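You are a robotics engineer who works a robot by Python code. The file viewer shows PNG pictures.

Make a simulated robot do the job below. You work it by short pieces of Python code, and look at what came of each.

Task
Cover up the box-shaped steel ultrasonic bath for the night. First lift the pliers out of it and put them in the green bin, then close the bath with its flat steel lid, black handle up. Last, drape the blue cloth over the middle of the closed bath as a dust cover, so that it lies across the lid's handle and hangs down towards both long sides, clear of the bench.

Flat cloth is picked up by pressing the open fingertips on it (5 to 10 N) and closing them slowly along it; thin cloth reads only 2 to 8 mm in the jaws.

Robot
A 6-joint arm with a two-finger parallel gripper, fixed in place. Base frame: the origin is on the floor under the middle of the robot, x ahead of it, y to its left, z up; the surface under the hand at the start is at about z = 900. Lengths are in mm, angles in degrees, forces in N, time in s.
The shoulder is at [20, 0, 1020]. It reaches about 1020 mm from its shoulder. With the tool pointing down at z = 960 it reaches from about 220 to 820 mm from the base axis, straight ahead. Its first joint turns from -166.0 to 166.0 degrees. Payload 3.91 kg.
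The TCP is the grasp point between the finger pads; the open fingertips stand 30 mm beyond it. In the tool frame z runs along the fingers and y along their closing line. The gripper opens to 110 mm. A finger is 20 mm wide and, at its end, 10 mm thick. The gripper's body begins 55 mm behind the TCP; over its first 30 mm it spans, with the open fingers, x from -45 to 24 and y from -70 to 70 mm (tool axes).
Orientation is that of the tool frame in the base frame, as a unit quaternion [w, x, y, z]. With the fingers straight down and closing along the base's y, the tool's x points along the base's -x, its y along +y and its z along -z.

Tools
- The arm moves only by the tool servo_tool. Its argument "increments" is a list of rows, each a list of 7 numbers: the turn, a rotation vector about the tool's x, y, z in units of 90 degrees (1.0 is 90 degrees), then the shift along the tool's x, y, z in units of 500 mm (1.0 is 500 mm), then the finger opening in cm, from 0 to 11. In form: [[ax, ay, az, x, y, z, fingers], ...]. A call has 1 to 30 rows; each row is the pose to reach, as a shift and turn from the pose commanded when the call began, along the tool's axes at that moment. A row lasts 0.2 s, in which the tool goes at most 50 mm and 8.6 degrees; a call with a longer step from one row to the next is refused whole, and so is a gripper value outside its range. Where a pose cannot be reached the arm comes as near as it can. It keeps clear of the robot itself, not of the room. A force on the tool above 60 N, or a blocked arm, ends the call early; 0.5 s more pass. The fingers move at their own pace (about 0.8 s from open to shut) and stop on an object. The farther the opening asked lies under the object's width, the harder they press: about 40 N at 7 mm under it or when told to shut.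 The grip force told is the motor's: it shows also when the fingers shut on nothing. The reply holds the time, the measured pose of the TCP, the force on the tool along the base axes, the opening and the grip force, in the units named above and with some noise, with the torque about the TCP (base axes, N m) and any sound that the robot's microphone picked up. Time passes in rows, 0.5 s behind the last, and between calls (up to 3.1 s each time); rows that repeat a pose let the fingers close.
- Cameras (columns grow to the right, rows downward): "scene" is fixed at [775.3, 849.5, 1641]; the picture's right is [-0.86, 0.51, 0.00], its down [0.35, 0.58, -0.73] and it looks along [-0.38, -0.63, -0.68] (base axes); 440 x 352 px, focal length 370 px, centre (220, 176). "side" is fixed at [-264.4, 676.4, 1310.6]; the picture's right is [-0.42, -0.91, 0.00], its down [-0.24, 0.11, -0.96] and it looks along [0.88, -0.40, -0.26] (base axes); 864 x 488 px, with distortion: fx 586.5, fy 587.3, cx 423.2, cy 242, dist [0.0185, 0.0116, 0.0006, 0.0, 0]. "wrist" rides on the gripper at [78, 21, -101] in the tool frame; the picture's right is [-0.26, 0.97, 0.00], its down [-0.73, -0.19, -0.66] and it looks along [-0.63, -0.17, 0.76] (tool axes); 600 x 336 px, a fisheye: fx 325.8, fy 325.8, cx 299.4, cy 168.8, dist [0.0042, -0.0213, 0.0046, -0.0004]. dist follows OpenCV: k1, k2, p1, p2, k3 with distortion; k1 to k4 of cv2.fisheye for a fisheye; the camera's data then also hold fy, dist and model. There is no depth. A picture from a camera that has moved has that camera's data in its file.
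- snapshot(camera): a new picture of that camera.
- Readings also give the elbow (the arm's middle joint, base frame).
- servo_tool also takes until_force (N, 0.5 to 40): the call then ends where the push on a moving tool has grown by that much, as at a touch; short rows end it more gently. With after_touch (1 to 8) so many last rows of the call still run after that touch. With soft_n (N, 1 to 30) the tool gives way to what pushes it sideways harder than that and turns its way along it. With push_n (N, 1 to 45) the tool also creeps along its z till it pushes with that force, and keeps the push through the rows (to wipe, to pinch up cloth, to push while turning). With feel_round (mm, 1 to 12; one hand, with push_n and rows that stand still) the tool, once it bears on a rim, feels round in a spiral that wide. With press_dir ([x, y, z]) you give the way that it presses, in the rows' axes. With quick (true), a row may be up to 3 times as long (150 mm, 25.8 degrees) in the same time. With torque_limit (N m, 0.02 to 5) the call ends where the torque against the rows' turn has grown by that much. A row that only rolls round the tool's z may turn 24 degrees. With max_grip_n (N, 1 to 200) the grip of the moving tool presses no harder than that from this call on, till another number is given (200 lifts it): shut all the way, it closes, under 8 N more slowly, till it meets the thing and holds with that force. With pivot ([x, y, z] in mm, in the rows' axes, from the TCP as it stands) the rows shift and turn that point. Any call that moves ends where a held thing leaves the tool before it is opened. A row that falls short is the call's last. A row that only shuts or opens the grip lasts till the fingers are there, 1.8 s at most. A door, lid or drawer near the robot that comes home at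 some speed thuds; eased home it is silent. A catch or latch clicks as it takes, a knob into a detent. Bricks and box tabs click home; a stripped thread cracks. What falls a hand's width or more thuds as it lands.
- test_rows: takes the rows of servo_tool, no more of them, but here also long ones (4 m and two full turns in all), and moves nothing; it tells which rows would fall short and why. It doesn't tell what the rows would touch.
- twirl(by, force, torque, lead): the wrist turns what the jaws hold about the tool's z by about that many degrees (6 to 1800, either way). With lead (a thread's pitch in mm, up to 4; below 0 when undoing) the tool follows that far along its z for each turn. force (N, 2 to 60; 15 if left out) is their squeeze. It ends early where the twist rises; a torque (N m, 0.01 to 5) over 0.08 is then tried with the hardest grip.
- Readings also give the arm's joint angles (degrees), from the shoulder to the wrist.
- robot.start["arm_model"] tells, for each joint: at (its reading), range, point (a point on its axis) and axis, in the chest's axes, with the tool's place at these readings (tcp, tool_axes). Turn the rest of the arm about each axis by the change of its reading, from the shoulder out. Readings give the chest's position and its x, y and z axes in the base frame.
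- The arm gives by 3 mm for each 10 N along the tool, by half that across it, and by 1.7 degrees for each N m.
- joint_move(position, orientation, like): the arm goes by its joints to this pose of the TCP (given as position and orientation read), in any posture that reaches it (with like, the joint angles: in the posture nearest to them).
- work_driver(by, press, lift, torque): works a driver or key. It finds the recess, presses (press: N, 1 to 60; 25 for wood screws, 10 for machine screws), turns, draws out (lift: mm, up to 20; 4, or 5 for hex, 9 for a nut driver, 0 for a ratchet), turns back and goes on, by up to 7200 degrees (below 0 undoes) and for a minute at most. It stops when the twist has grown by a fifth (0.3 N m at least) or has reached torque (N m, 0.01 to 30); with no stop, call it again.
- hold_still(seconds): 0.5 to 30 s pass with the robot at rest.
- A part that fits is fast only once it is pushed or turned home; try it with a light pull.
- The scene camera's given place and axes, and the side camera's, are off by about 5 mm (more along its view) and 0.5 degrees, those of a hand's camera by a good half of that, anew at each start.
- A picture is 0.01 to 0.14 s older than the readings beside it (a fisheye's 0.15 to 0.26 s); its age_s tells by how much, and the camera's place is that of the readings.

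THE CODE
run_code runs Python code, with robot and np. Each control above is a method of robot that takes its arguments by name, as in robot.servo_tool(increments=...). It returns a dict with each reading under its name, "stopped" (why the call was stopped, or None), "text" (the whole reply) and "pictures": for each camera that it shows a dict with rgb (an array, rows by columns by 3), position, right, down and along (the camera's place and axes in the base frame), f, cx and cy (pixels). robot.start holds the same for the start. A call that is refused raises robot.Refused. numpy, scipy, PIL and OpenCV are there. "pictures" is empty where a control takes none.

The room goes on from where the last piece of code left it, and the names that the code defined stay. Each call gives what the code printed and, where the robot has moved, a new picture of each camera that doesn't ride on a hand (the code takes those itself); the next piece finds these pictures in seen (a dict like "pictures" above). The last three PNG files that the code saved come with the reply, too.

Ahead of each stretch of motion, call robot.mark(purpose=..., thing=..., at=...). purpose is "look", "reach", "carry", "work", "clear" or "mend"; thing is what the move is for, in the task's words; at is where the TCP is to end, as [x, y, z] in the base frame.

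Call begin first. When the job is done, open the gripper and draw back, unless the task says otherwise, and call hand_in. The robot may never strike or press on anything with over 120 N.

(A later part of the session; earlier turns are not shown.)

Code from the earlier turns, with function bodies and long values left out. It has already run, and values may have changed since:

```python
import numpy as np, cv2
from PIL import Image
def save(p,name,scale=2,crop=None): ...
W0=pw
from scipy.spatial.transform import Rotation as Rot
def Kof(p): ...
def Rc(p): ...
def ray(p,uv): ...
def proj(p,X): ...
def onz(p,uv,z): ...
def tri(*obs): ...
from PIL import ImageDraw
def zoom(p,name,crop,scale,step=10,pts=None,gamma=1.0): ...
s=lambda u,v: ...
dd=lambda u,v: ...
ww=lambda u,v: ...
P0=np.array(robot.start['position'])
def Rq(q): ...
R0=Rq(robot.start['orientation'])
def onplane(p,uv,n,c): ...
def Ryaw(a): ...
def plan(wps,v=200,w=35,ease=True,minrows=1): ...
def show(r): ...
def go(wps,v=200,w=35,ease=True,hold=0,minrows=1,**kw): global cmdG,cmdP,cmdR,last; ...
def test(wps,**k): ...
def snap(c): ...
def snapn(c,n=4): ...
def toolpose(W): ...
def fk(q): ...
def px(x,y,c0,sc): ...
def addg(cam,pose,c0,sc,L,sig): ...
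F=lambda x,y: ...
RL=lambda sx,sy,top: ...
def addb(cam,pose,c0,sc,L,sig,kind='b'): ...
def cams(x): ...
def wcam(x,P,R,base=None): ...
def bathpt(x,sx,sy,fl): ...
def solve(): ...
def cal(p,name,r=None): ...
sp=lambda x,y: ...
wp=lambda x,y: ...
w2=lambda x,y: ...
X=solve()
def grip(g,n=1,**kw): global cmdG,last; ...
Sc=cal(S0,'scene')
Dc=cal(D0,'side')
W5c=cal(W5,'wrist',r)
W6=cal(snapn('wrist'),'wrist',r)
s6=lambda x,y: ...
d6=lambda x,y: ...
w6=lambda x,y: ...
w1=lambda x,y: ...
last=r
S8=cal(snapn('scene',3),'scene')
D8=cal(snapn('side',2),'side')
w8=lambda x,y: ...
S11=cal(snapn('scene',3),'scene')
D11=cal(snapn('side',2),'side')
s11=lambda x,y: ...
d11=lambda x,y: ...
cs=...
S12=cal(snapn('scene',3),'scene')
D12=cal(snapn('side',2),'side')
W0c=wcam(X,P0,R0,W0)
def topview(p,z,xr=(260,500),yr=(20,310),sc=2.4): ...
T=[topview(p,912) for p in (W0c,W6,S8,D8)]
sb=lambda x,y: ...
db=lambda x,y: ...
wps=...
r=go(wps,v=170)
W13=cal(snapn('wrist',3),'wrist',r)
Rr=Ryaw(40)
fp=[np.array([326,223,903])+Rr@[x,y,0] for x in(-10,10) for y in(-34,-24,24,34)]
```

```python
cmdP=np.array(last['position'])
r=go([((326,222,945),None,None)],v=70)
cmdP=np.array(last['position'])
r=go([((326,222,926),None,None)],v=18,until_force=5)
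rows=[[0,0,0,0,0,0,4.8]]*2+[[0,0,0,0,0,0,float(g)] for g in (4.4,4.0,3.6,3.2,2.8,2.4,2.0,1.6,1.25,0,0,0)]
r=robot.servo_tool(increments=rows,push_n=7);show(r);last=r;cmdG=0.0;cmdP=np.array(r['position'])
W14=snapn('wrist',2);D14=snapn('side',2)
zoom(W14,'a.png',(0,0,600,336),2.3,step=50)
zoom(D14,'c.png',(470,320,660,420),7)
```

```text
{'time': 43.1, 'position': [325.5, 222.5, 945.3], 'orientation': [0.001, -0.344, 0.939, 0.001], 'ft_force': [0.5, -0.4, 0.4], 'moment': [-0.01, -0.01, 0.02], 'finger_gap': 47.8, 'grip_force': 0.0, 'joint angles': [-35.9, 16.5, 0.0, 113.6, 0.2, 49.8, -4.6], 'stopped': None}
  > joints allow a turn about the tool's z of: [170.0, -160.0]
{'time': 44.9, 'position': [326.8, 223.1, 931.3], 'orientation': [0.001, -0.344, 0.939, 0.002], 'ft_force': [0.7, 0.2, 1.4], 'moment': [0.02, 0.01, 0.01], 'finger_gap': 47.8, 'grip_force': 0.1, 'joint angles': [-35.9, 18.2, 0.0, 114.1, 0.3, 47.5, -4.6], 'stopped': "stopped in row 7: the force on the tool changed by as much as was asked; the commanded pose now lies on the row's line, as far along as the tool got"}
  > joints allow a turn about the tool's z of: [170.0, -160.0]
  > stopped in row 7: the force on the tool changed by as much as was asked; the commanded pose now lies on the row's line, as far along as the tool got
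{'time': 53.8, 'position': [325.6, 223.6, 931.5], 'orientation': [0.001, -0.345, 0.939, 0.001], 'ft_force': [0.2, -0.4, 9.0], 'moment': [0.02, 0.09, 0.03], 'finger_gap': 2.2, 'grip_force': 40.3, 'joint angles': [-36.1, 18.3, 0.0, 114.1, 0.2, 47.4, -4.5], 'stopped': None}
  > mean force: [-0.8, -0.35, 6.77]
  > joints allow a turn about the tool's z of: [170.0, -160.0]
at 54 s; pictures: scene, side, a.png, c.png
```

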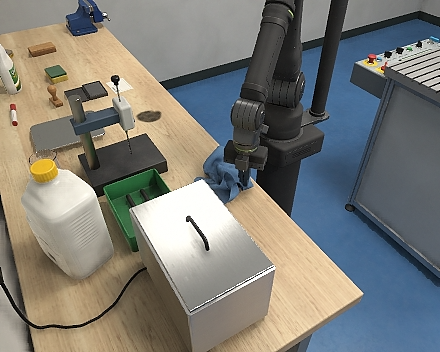

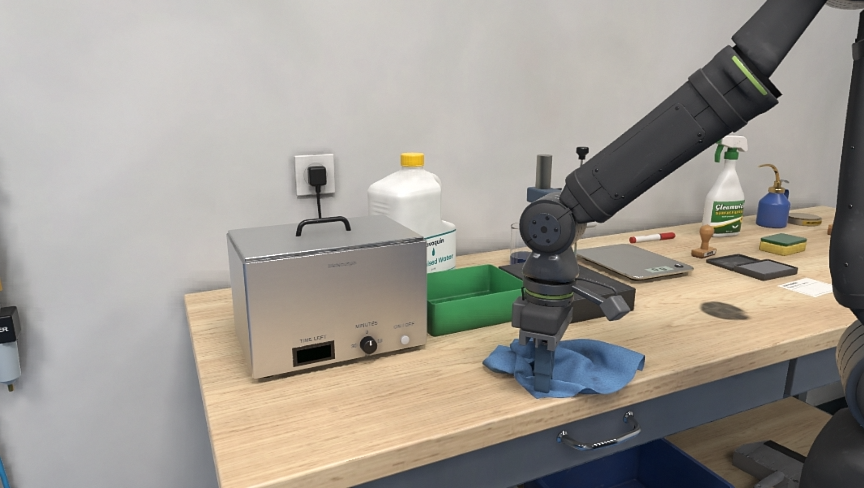

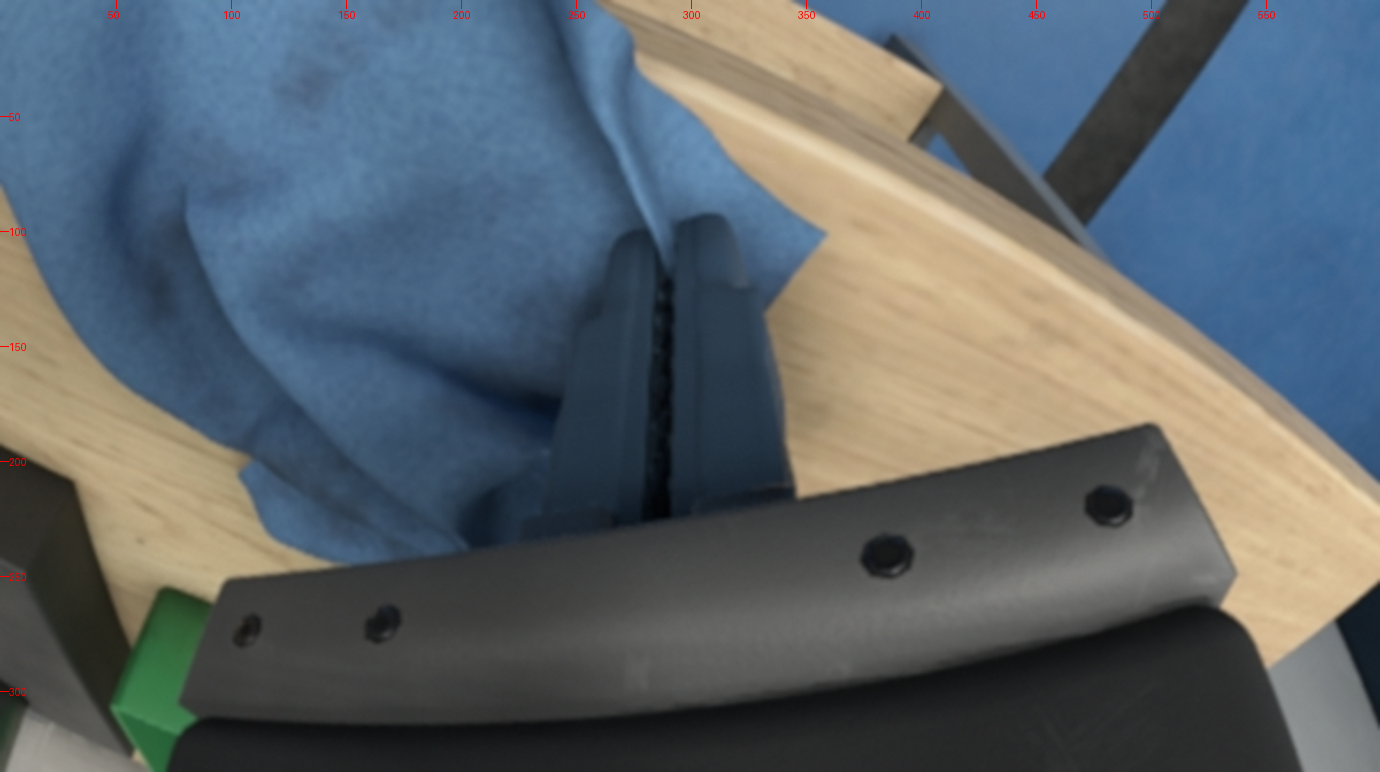

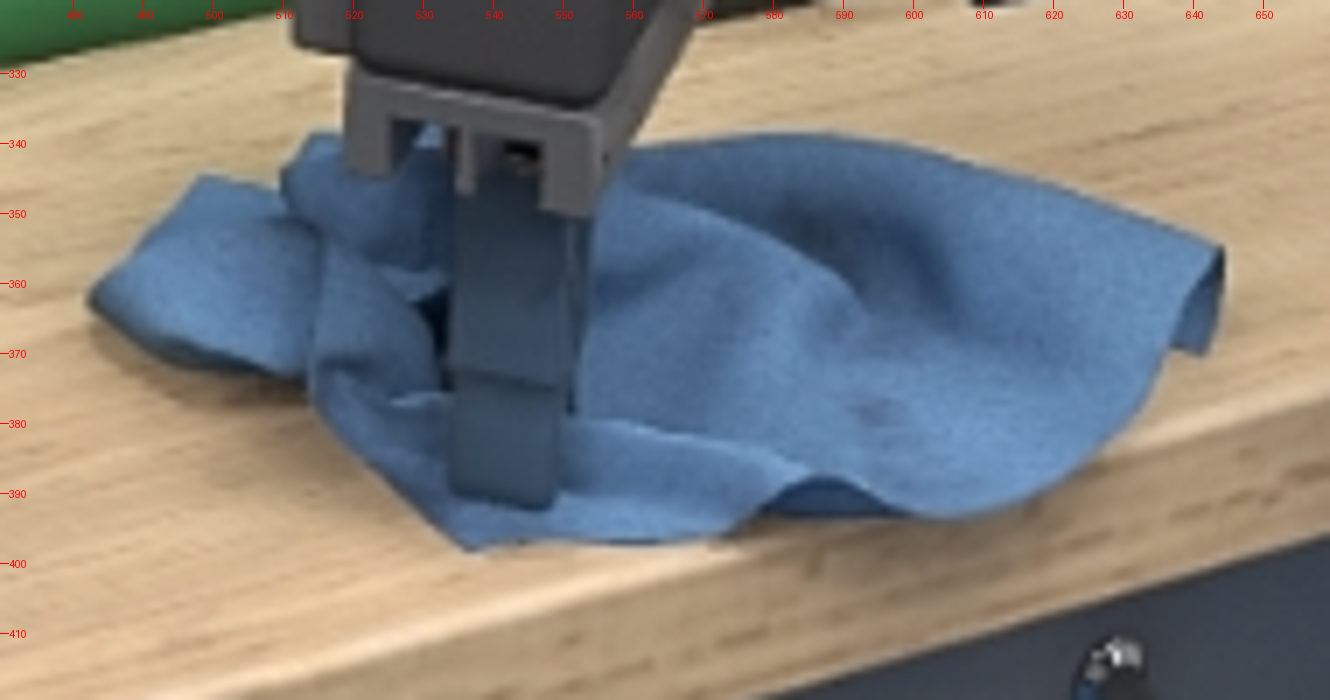

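```python
robot.mark(purpose='carry',thing='blue cloth',at=[385,260,1340])
wps=[((332,220,1000),None,None),((360,205,1180),None,None),((372,225,1290),None,None),((385,260,1340),None,None)]
r=go(wps,v=110,hold=2)
S15=cal(snapn('scene',2),'scene');D15=cal(snapn('side',2),'side');W15=cal(snapn('wrist',2),'wrist',r)
zoom(W15,'a.png',(0,0,600,336),2,step=50)
zoom(S15,'b.png',(160,0,320,220),5)
zoom(D15,'c.png',(400,50,660,400),3.2,step=20)
```

```text
{'time': 58.4, 'position': [384.9, 260.2, 1337.5], 'orientation': [0.0, -0.345, 0.939, 0.0], 'ft_force': [-0.2, 0.4, -0.3], 'moment': [-0.03, -0.02, -0.01], 'finger_gap': 2.2, 'grip_force': 40.5, 'joint angles': [-35.5, 12.3, 0.0, 58.1, 0.0, 109.5, -4.9], 'stopped': None}
  > mean force: [-0.21, 0.49, -0.54]
  > joints allow a turn about the tool's z of: [170.0, -160.0]
at 62 s; pictures: scene, side, a.png, b.png, c.png
```

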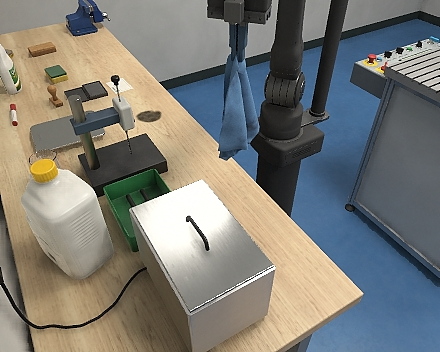

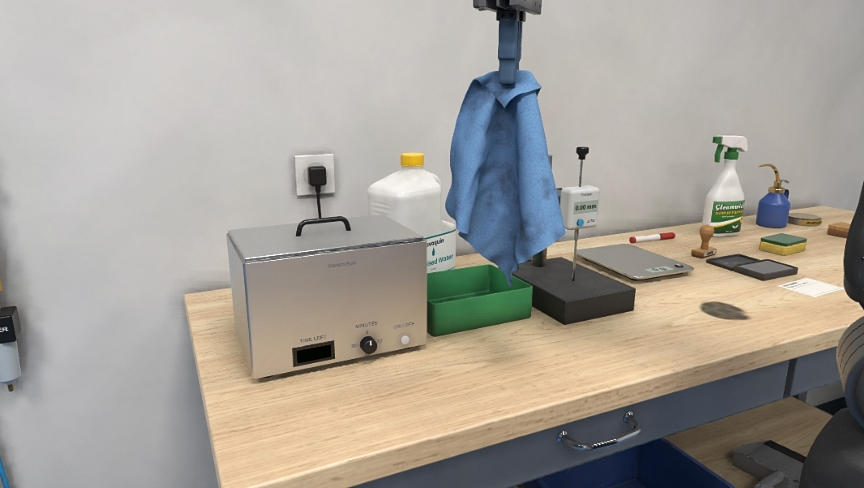

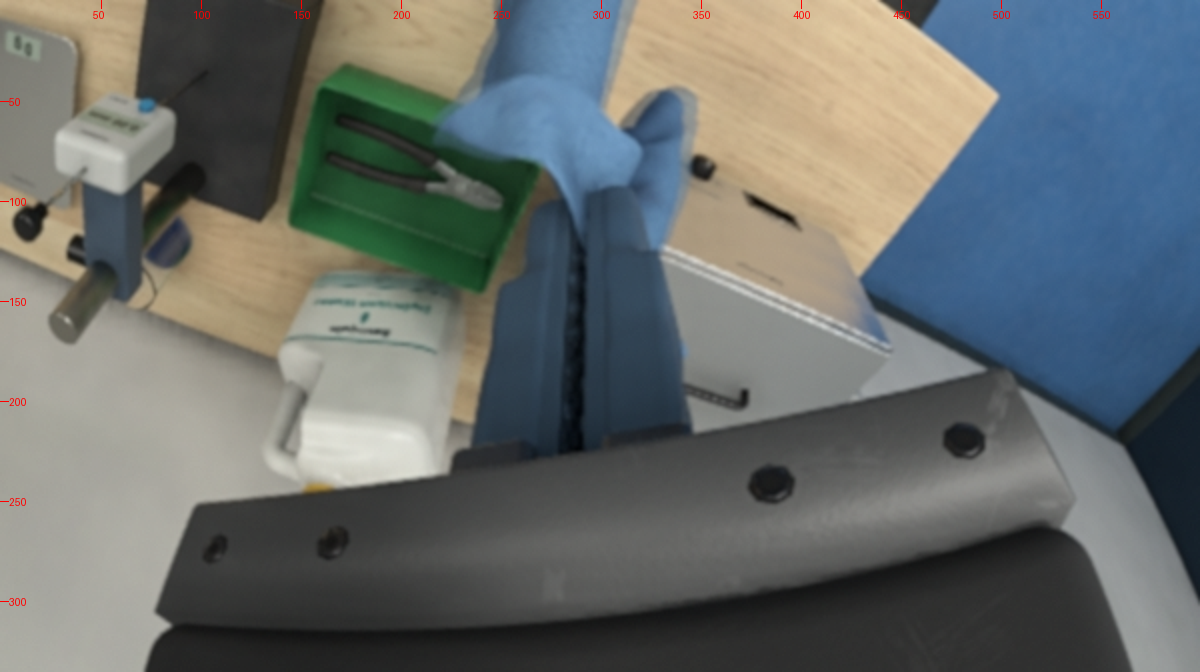

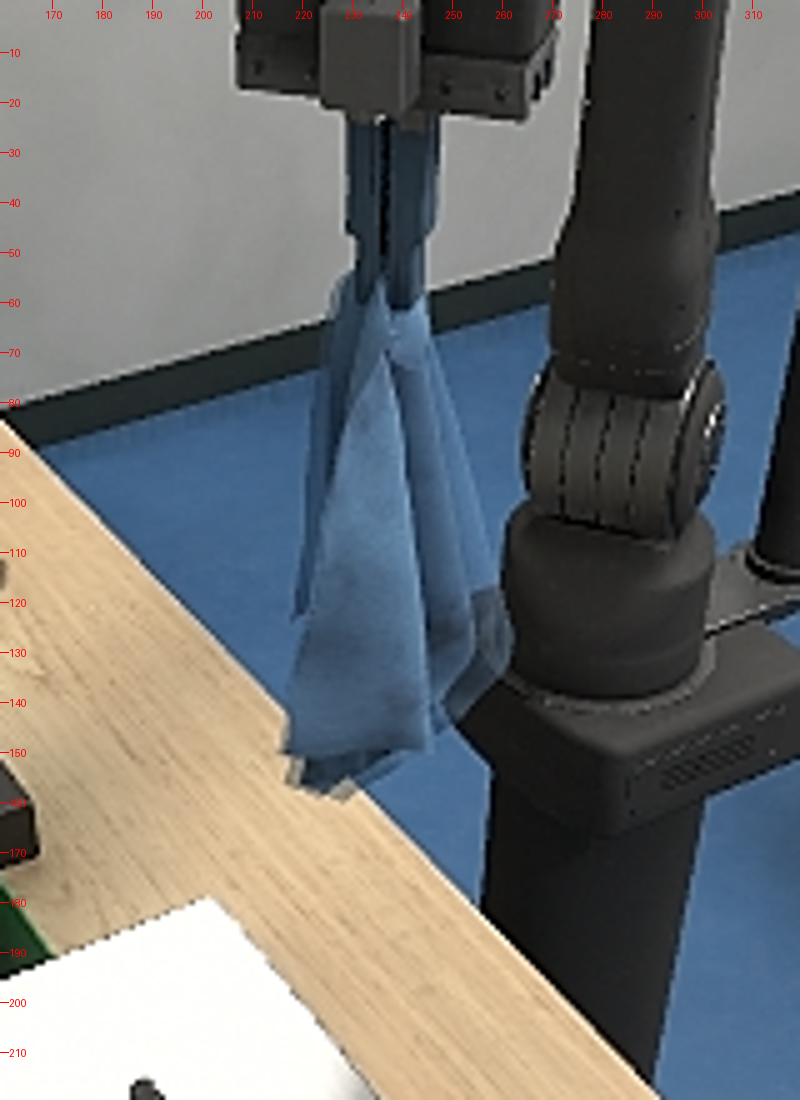

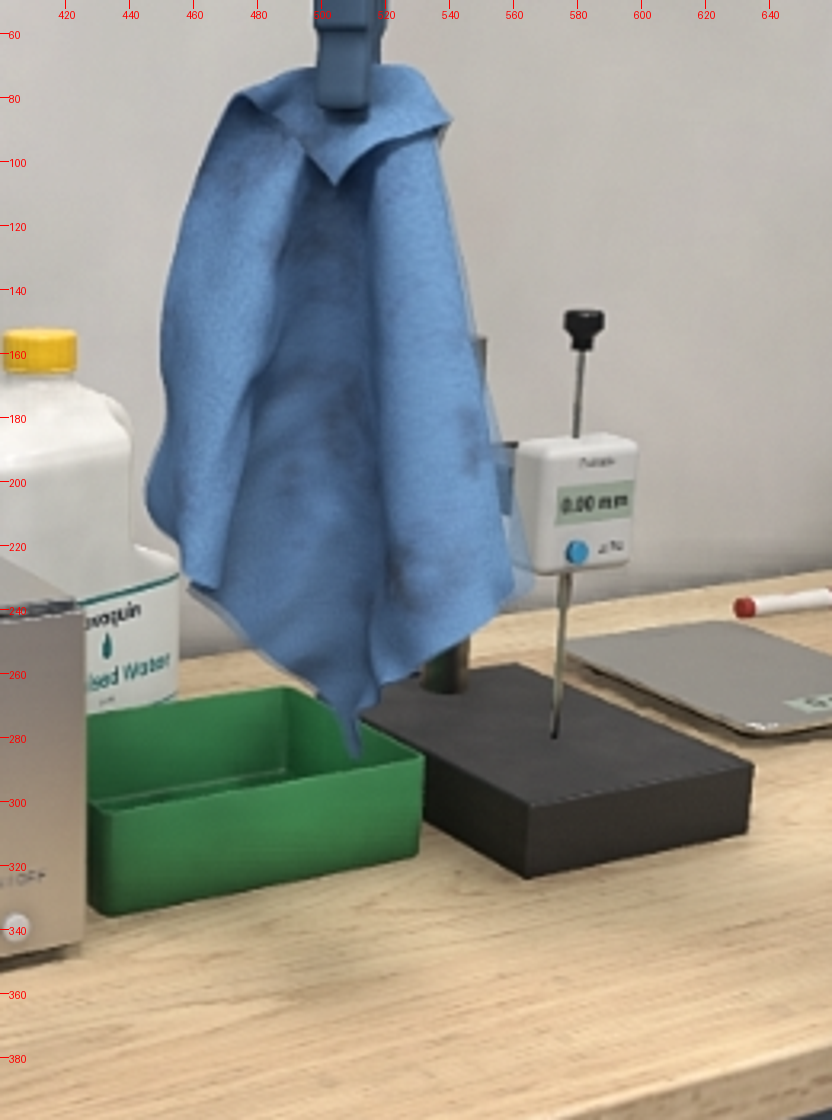

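```python
S16=cal(snap('scene'),'scene');D16=cal(snap('side'),'side')
zoom(S16,'b.png',(195,40,285,175),8,gamma=.85)
zoom(D16,'c.png',(420,55,600,300),4.5,step=20,gamma=.85)
s15=lambda x,y:(S15,px(x,y,(160,0),5));d15=lambda x,y:(D15,px(x,y,(400,50),3.2))
print('bottom',tri(s15(295,785),d15(356,760)))
print('left corner',tri(s15(283,752),d15(165,520)),tri(s15(428,749),d15(215,587)),tri(s15(428,749),d15(147,505)))
print('right',tri(s15(505,650),d15(515,590)))
```

```text
bottom (array([ 407.4,  222.4, 1028. ]), [6.7, 6.7])
left corner (array([ 459.1,  298.4, 1130.4]), [0.3, 0.3]) (array([ 391.1,  311.5, 1115.6]), [1.6, 1.6]) (array([ 410.1,  336.5, 1145.5]), [5.7, 5.7])
right (array([ 300.9,  241.3, 1114.5]), [17.9, 17.9])
at 65 s; pictures: b.png, c.png
```

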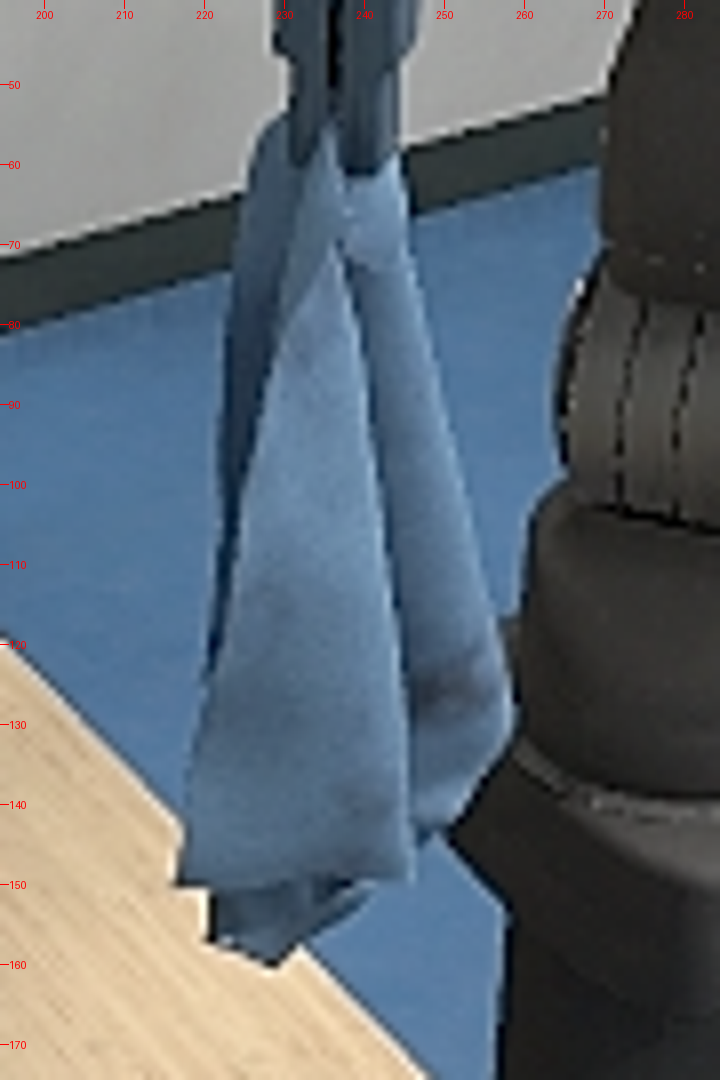

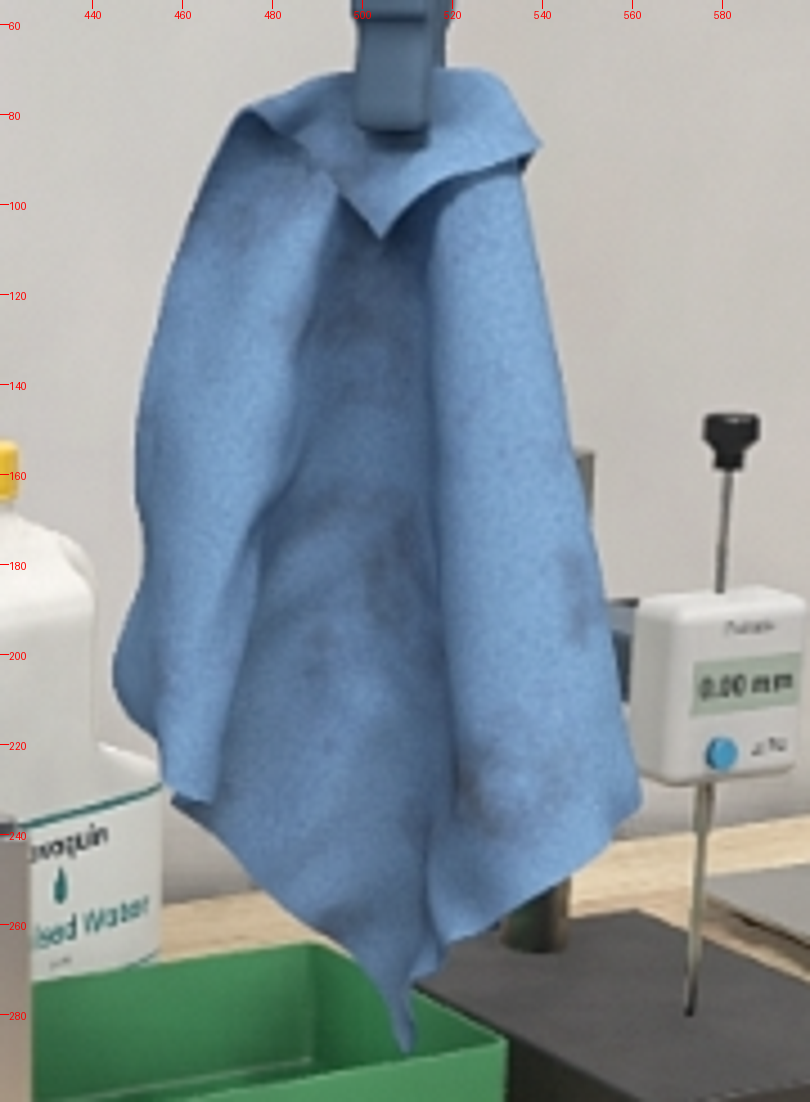

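```python
def Rt(yaw,tilt): return Rot.from_euler('y',-tilt,degrees=True).as_matrix()@Ryaw(yaw)
def tip(p,R,g=None): return (np.array(p,float)-30*R[:,2],R,g)
cmdP=np.array(last['position'])
RL_=Rt(-95,25)
wps=[tip((395,370,1290),Rt(-35,10)),tip((425,440,1268),Rt(-85,22)),tip((462,450,1262),RL_)]
lay=[tip((530,450,1250),RL_),tip((590,450,1207),RL_),tip((650,450,1155),Rt(-92,25)),tip((688,450,1130),Rt(-90,25))]
test(wps,v=90,w=34)
test(wps+lay+[tip((715,450,1103),Rt(-90,25))],v=200,w=42)
robot.mark(purpose='carry',thing='blue cloth',at=[float(a) for a in wps[-1][0].round()])
r=go(wps,v=90,w=34)
S17=cal(snap('scene'),'scene');D17=cal(snap('side'),'side')
zoom(S17,'b.png',(120,80,340,330),4.5,step=20,gamma=.85)
zoom(D17,'c.png',(210,70,470,390),3.5,step=20,gamma=.85)
```

```text
22 every row is in reach
30 every row is in reach
{'time': 70.2, 'position': [449.3, 450.0, 1287.2], 'orientation': [0.146, 0.718, 0.662, 0.159], 'ft_force': [0.2, 0.5, -0.5], 'moment': [-0.04, 0.04, 0.06], 'finger_gap': 2.2, 'grip_force': 39.8, 'joint angles': [-52.7, 27.8, 0.0, 48.1, -19.5, 88.3, 145.0], 'stopped': None}
  > joints allow a turn about the tool's z of: [20.0, -310.0]
at 71 s; pictures: scene, side, b.png, c.png
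```

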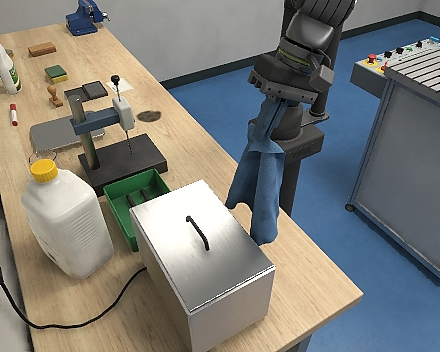

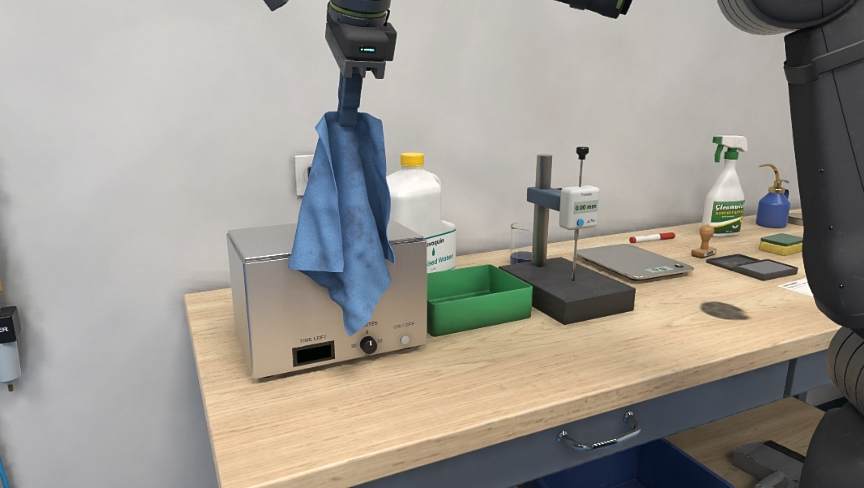

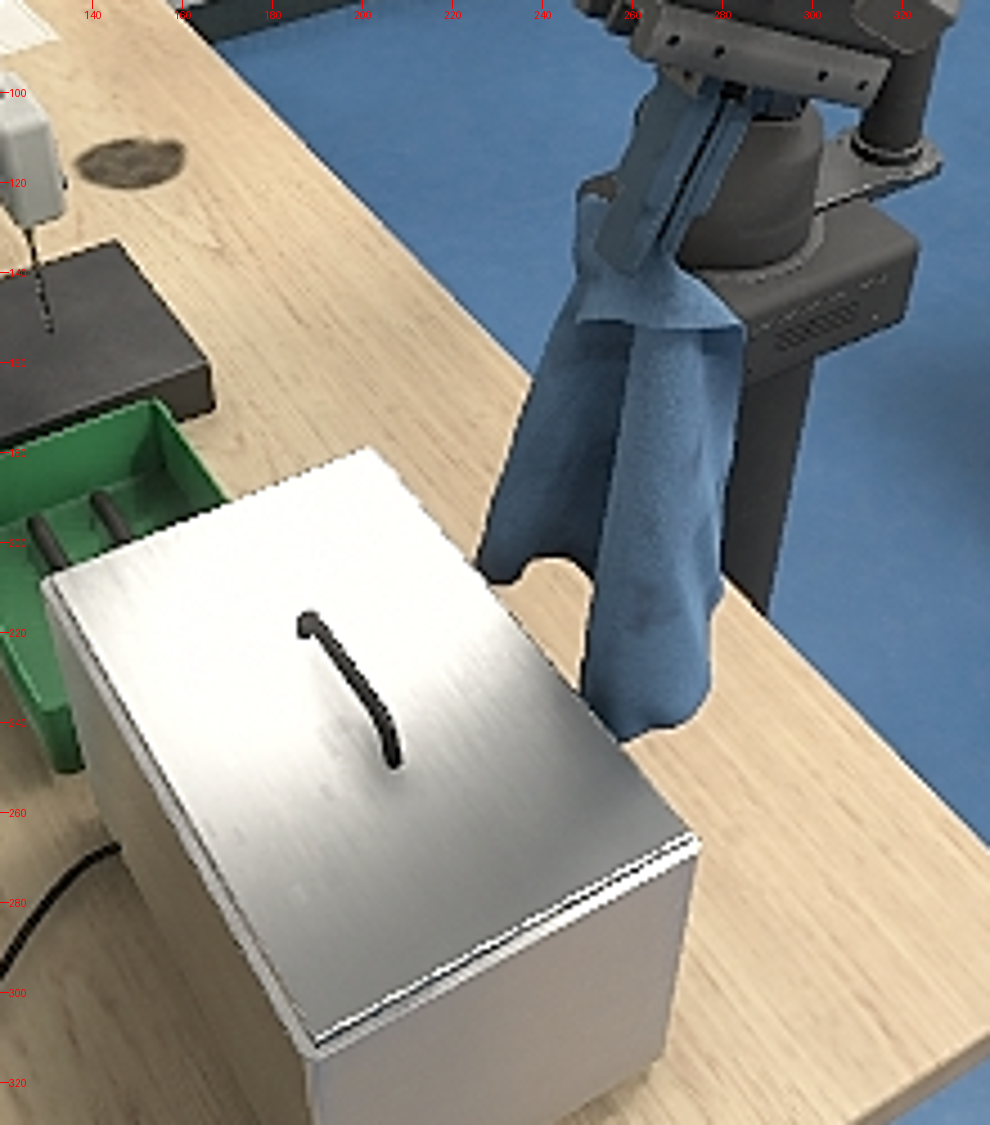

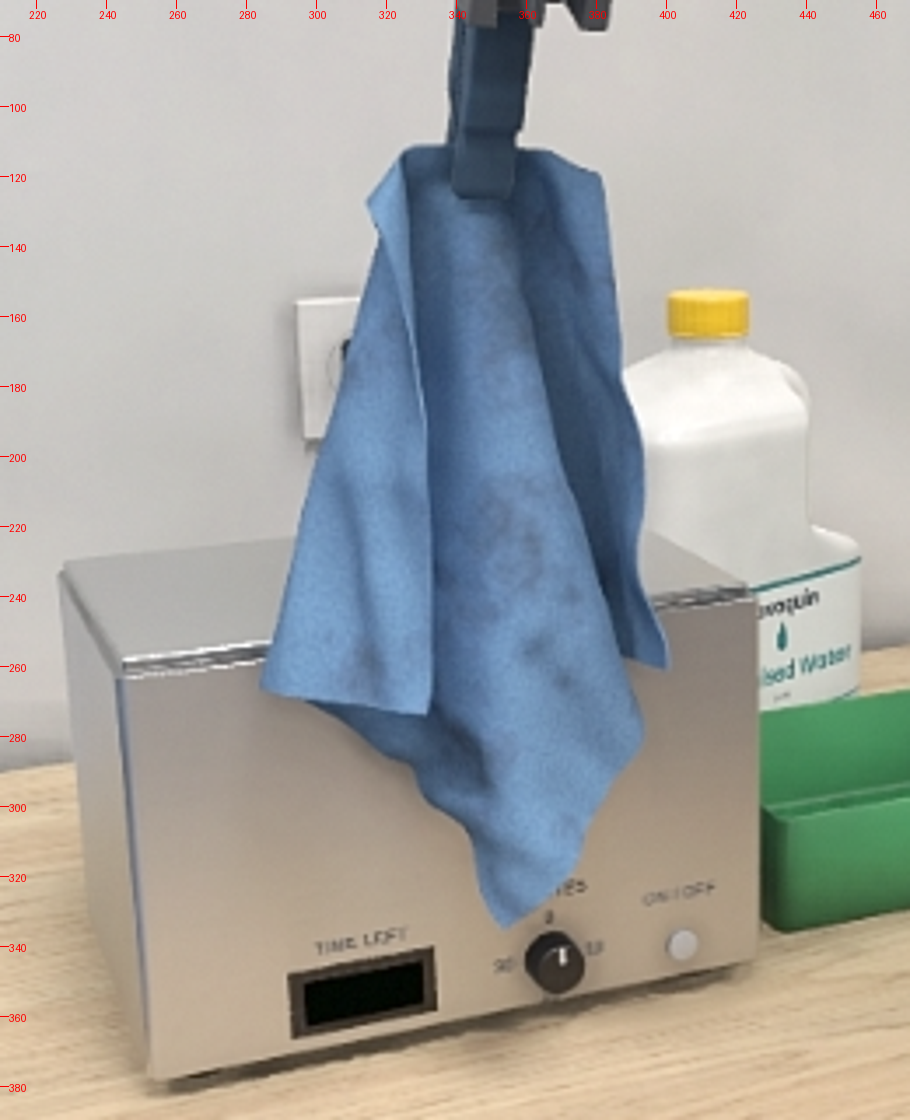

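```python
cmdP=np.array(last['position'])
lay=[tip((530,450,1250),RL_),tip((590,450,1207),RL_),tip((650,450,1155),Rt(-94,25)),tip((688,450,1128),Rt(-92,25))]
robot.mark(purpose='work',thing='blue cloth',at=[700,450,1130])
r=go(lay,v=75)
S18=cal(snap('scene'),'scene');D18=cal(snap('side'),'side');W18=cal(snap('wrist'),'wrist',r)
zoom(W18,'a.png',(0,0,600,336),2,step=50)
zoom(S18,'b.png',(110,160,300,340),6,step=20,gamma=.85)
zoom(D18,'c.png',(210,150,450,390),5,step=20,gamma=.85)
```

```text
{'time': 76.3, 'position': [673.5, 450.8, 1156.6], 'orientation': [0.148, 0.701, 0.68, 0.156], 'ft_force': [1.1, 0.0, -0.4], 'moment': [-0.01, 0.01, 0.07], 'finger_gap': 2.2, 'grip_force': 39.5, 'joint angles': [-38.4, 55.3, 0.0, 22.0, -15.1, 82.8, 129.3], 'stopped': None}
  > joints allow a turn about the tool's z of: [40.0, -300.0]
at 76 s; pictures: scene, side, a.png, b.png, c.png
```

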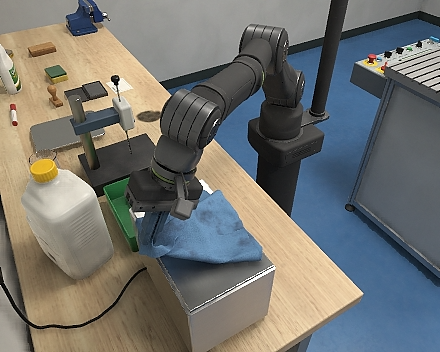

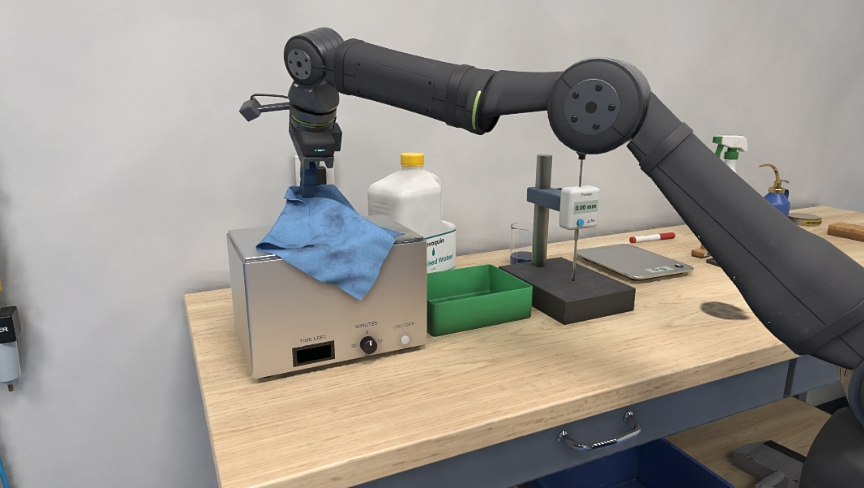

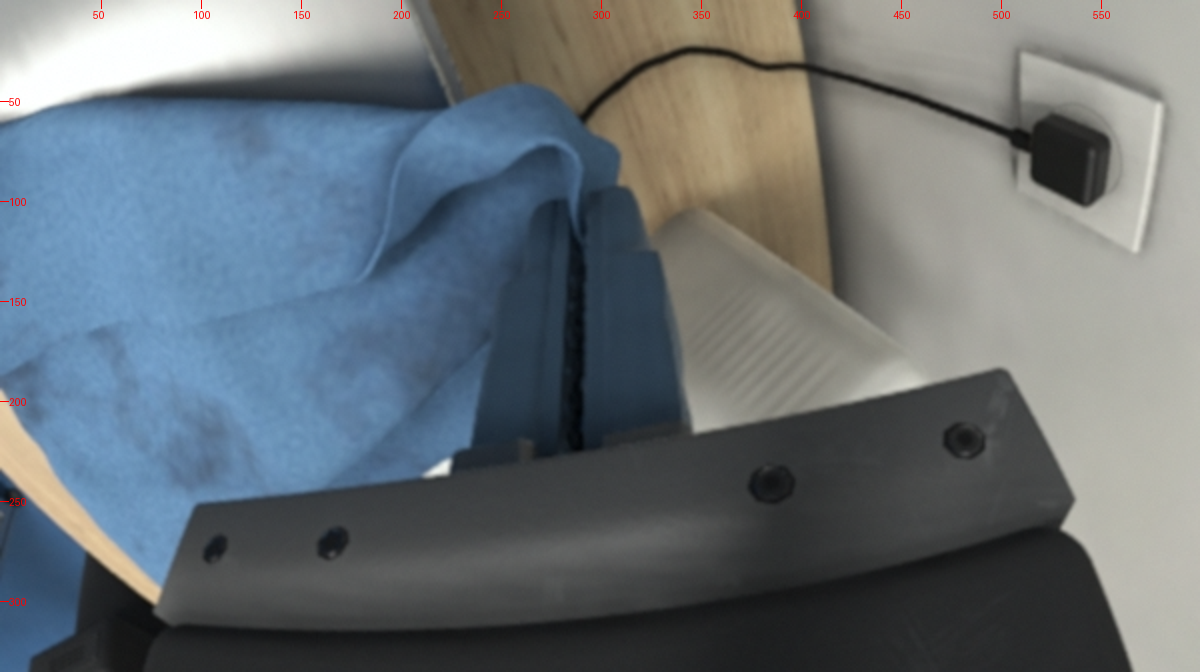

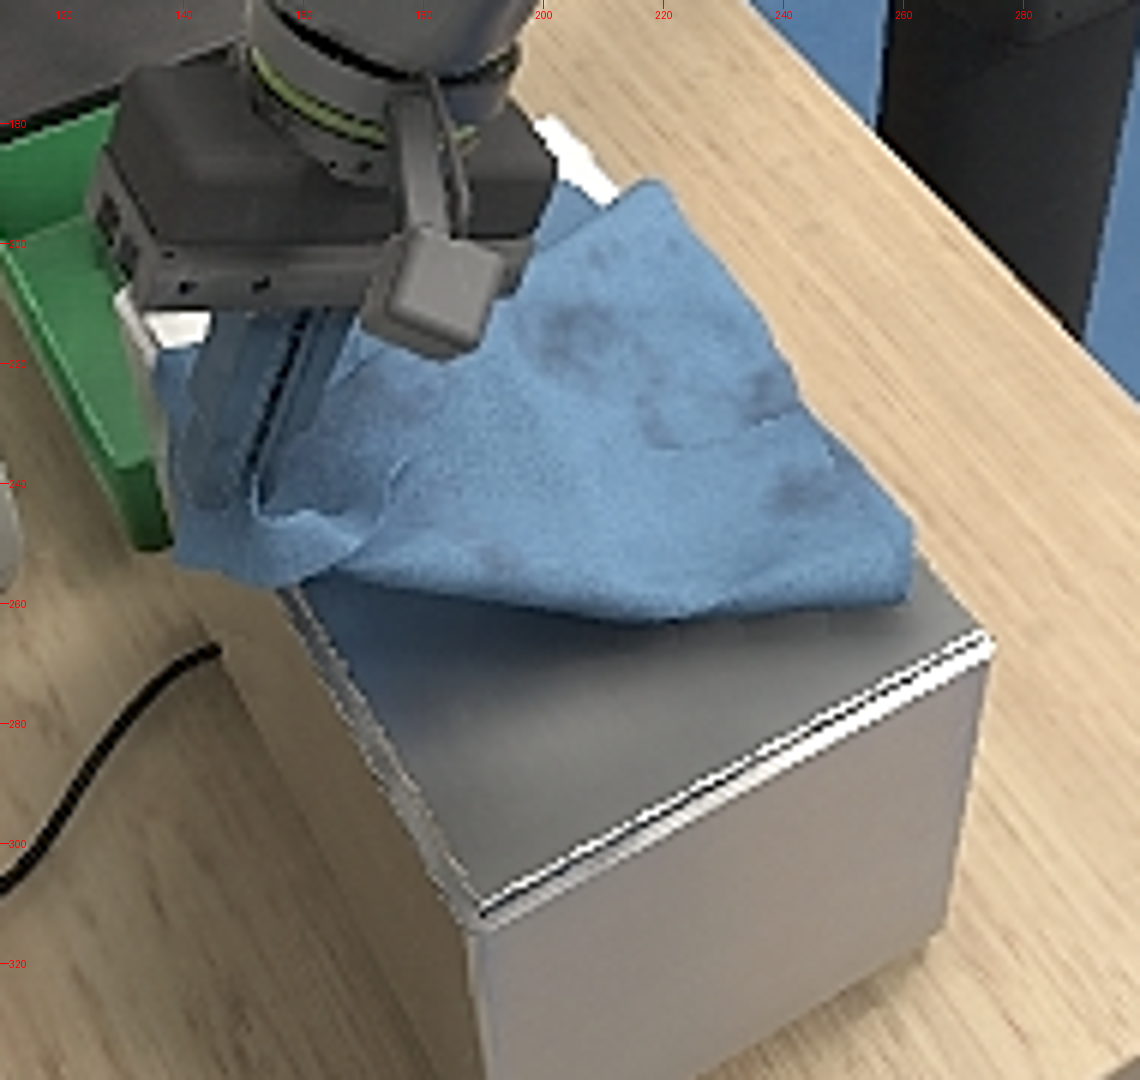

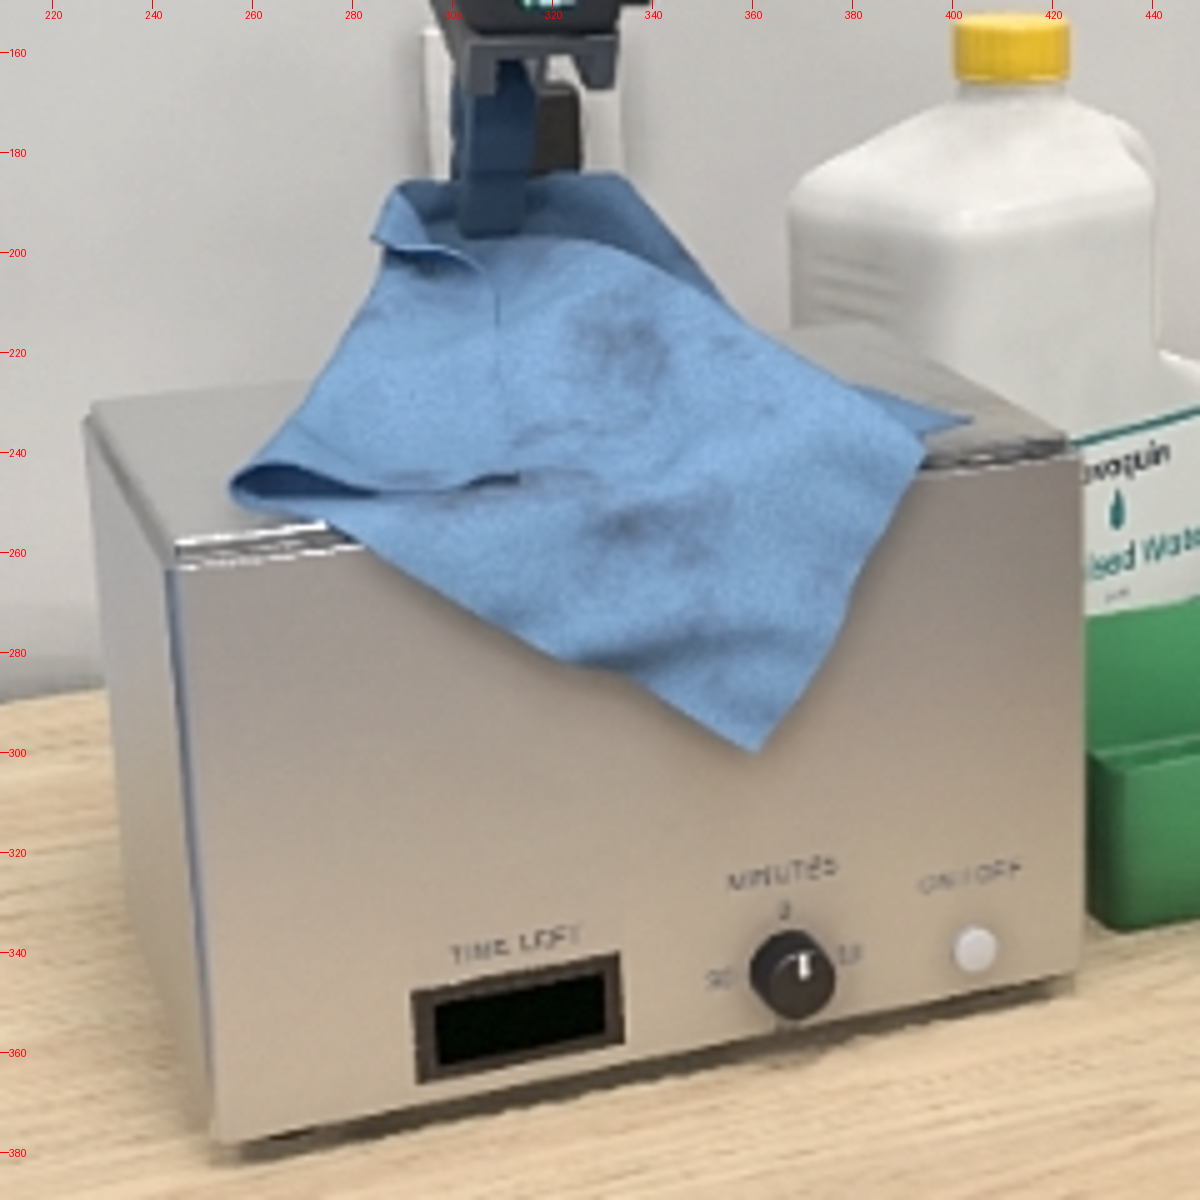

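```python
print('near tip',onplane(D18,px(756,755,(210,150),5),[1,0,0],497))
cmdP=np.array(last['position'])
RE=Rt(-92,25)
robot.mark(purpose='work',thing='blue cloth',at=[691,450,1124])
r=go([tip((704,450,1097),RE)],v=45)
robot.mark(purpose='clear',thing='blue cloth',at=[655,448,1200])
grip(4.5)
W19=snap('wrist');zoom(W19,'a.png',(0,0,600,336),2,step=50)
S19=cal(snap('scene'),'scene');D19=cal(snap('side'),'side')
zoom(S19,'b.png',(110,160,300,340),6,step=20,gamma=.85)
zoom(D19,'c.png',(210,150,450,390),5,step=20,gamma=.85)
```

```text
near tip [ 497.    424.82 1003.48]
{'time': 77.9, 'position': [693.5, 450.1, 1125.3], 'orientation': [0.148, 0.701, 0.68, 0.156], 'ft_force': [-0.2, 0.8, 0.1], 'moment': [-0.02, 0.03, 0.01], 'finger_gap': 2.2, 'grip_force': 39.4, 'joint angles': [-37.4, 57.8, 0.0, 22.0, -14.9, 80.1, 129.1], 'stopped': None}
  > joints allow a turn about the tool's z of: [40.0, -300.0]
{'time': 79.2, 'position': [693.4, 450.1, 1125.4], 'orientation': [0.148, 0.7, 0.681, 0.156], 'ft_force': [-0.1, -0.1, -0.5], 'moment': [0.02, 0.02, 0.0], 'finger_gap': 44.9, 'grip_force': 0.0, 'joint angles': [-37.4, 57.8, 0.0, 22.0, -14.9, 80.2, 129.0], 'stopped': None}
  > mean force: [-0.03, -0.33, -0.06]
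  > joints allow a turn about the tool's z of: [40.0, -300.0]
at 79 s; pictures: scene, side, a.png, b.png, c.png
```

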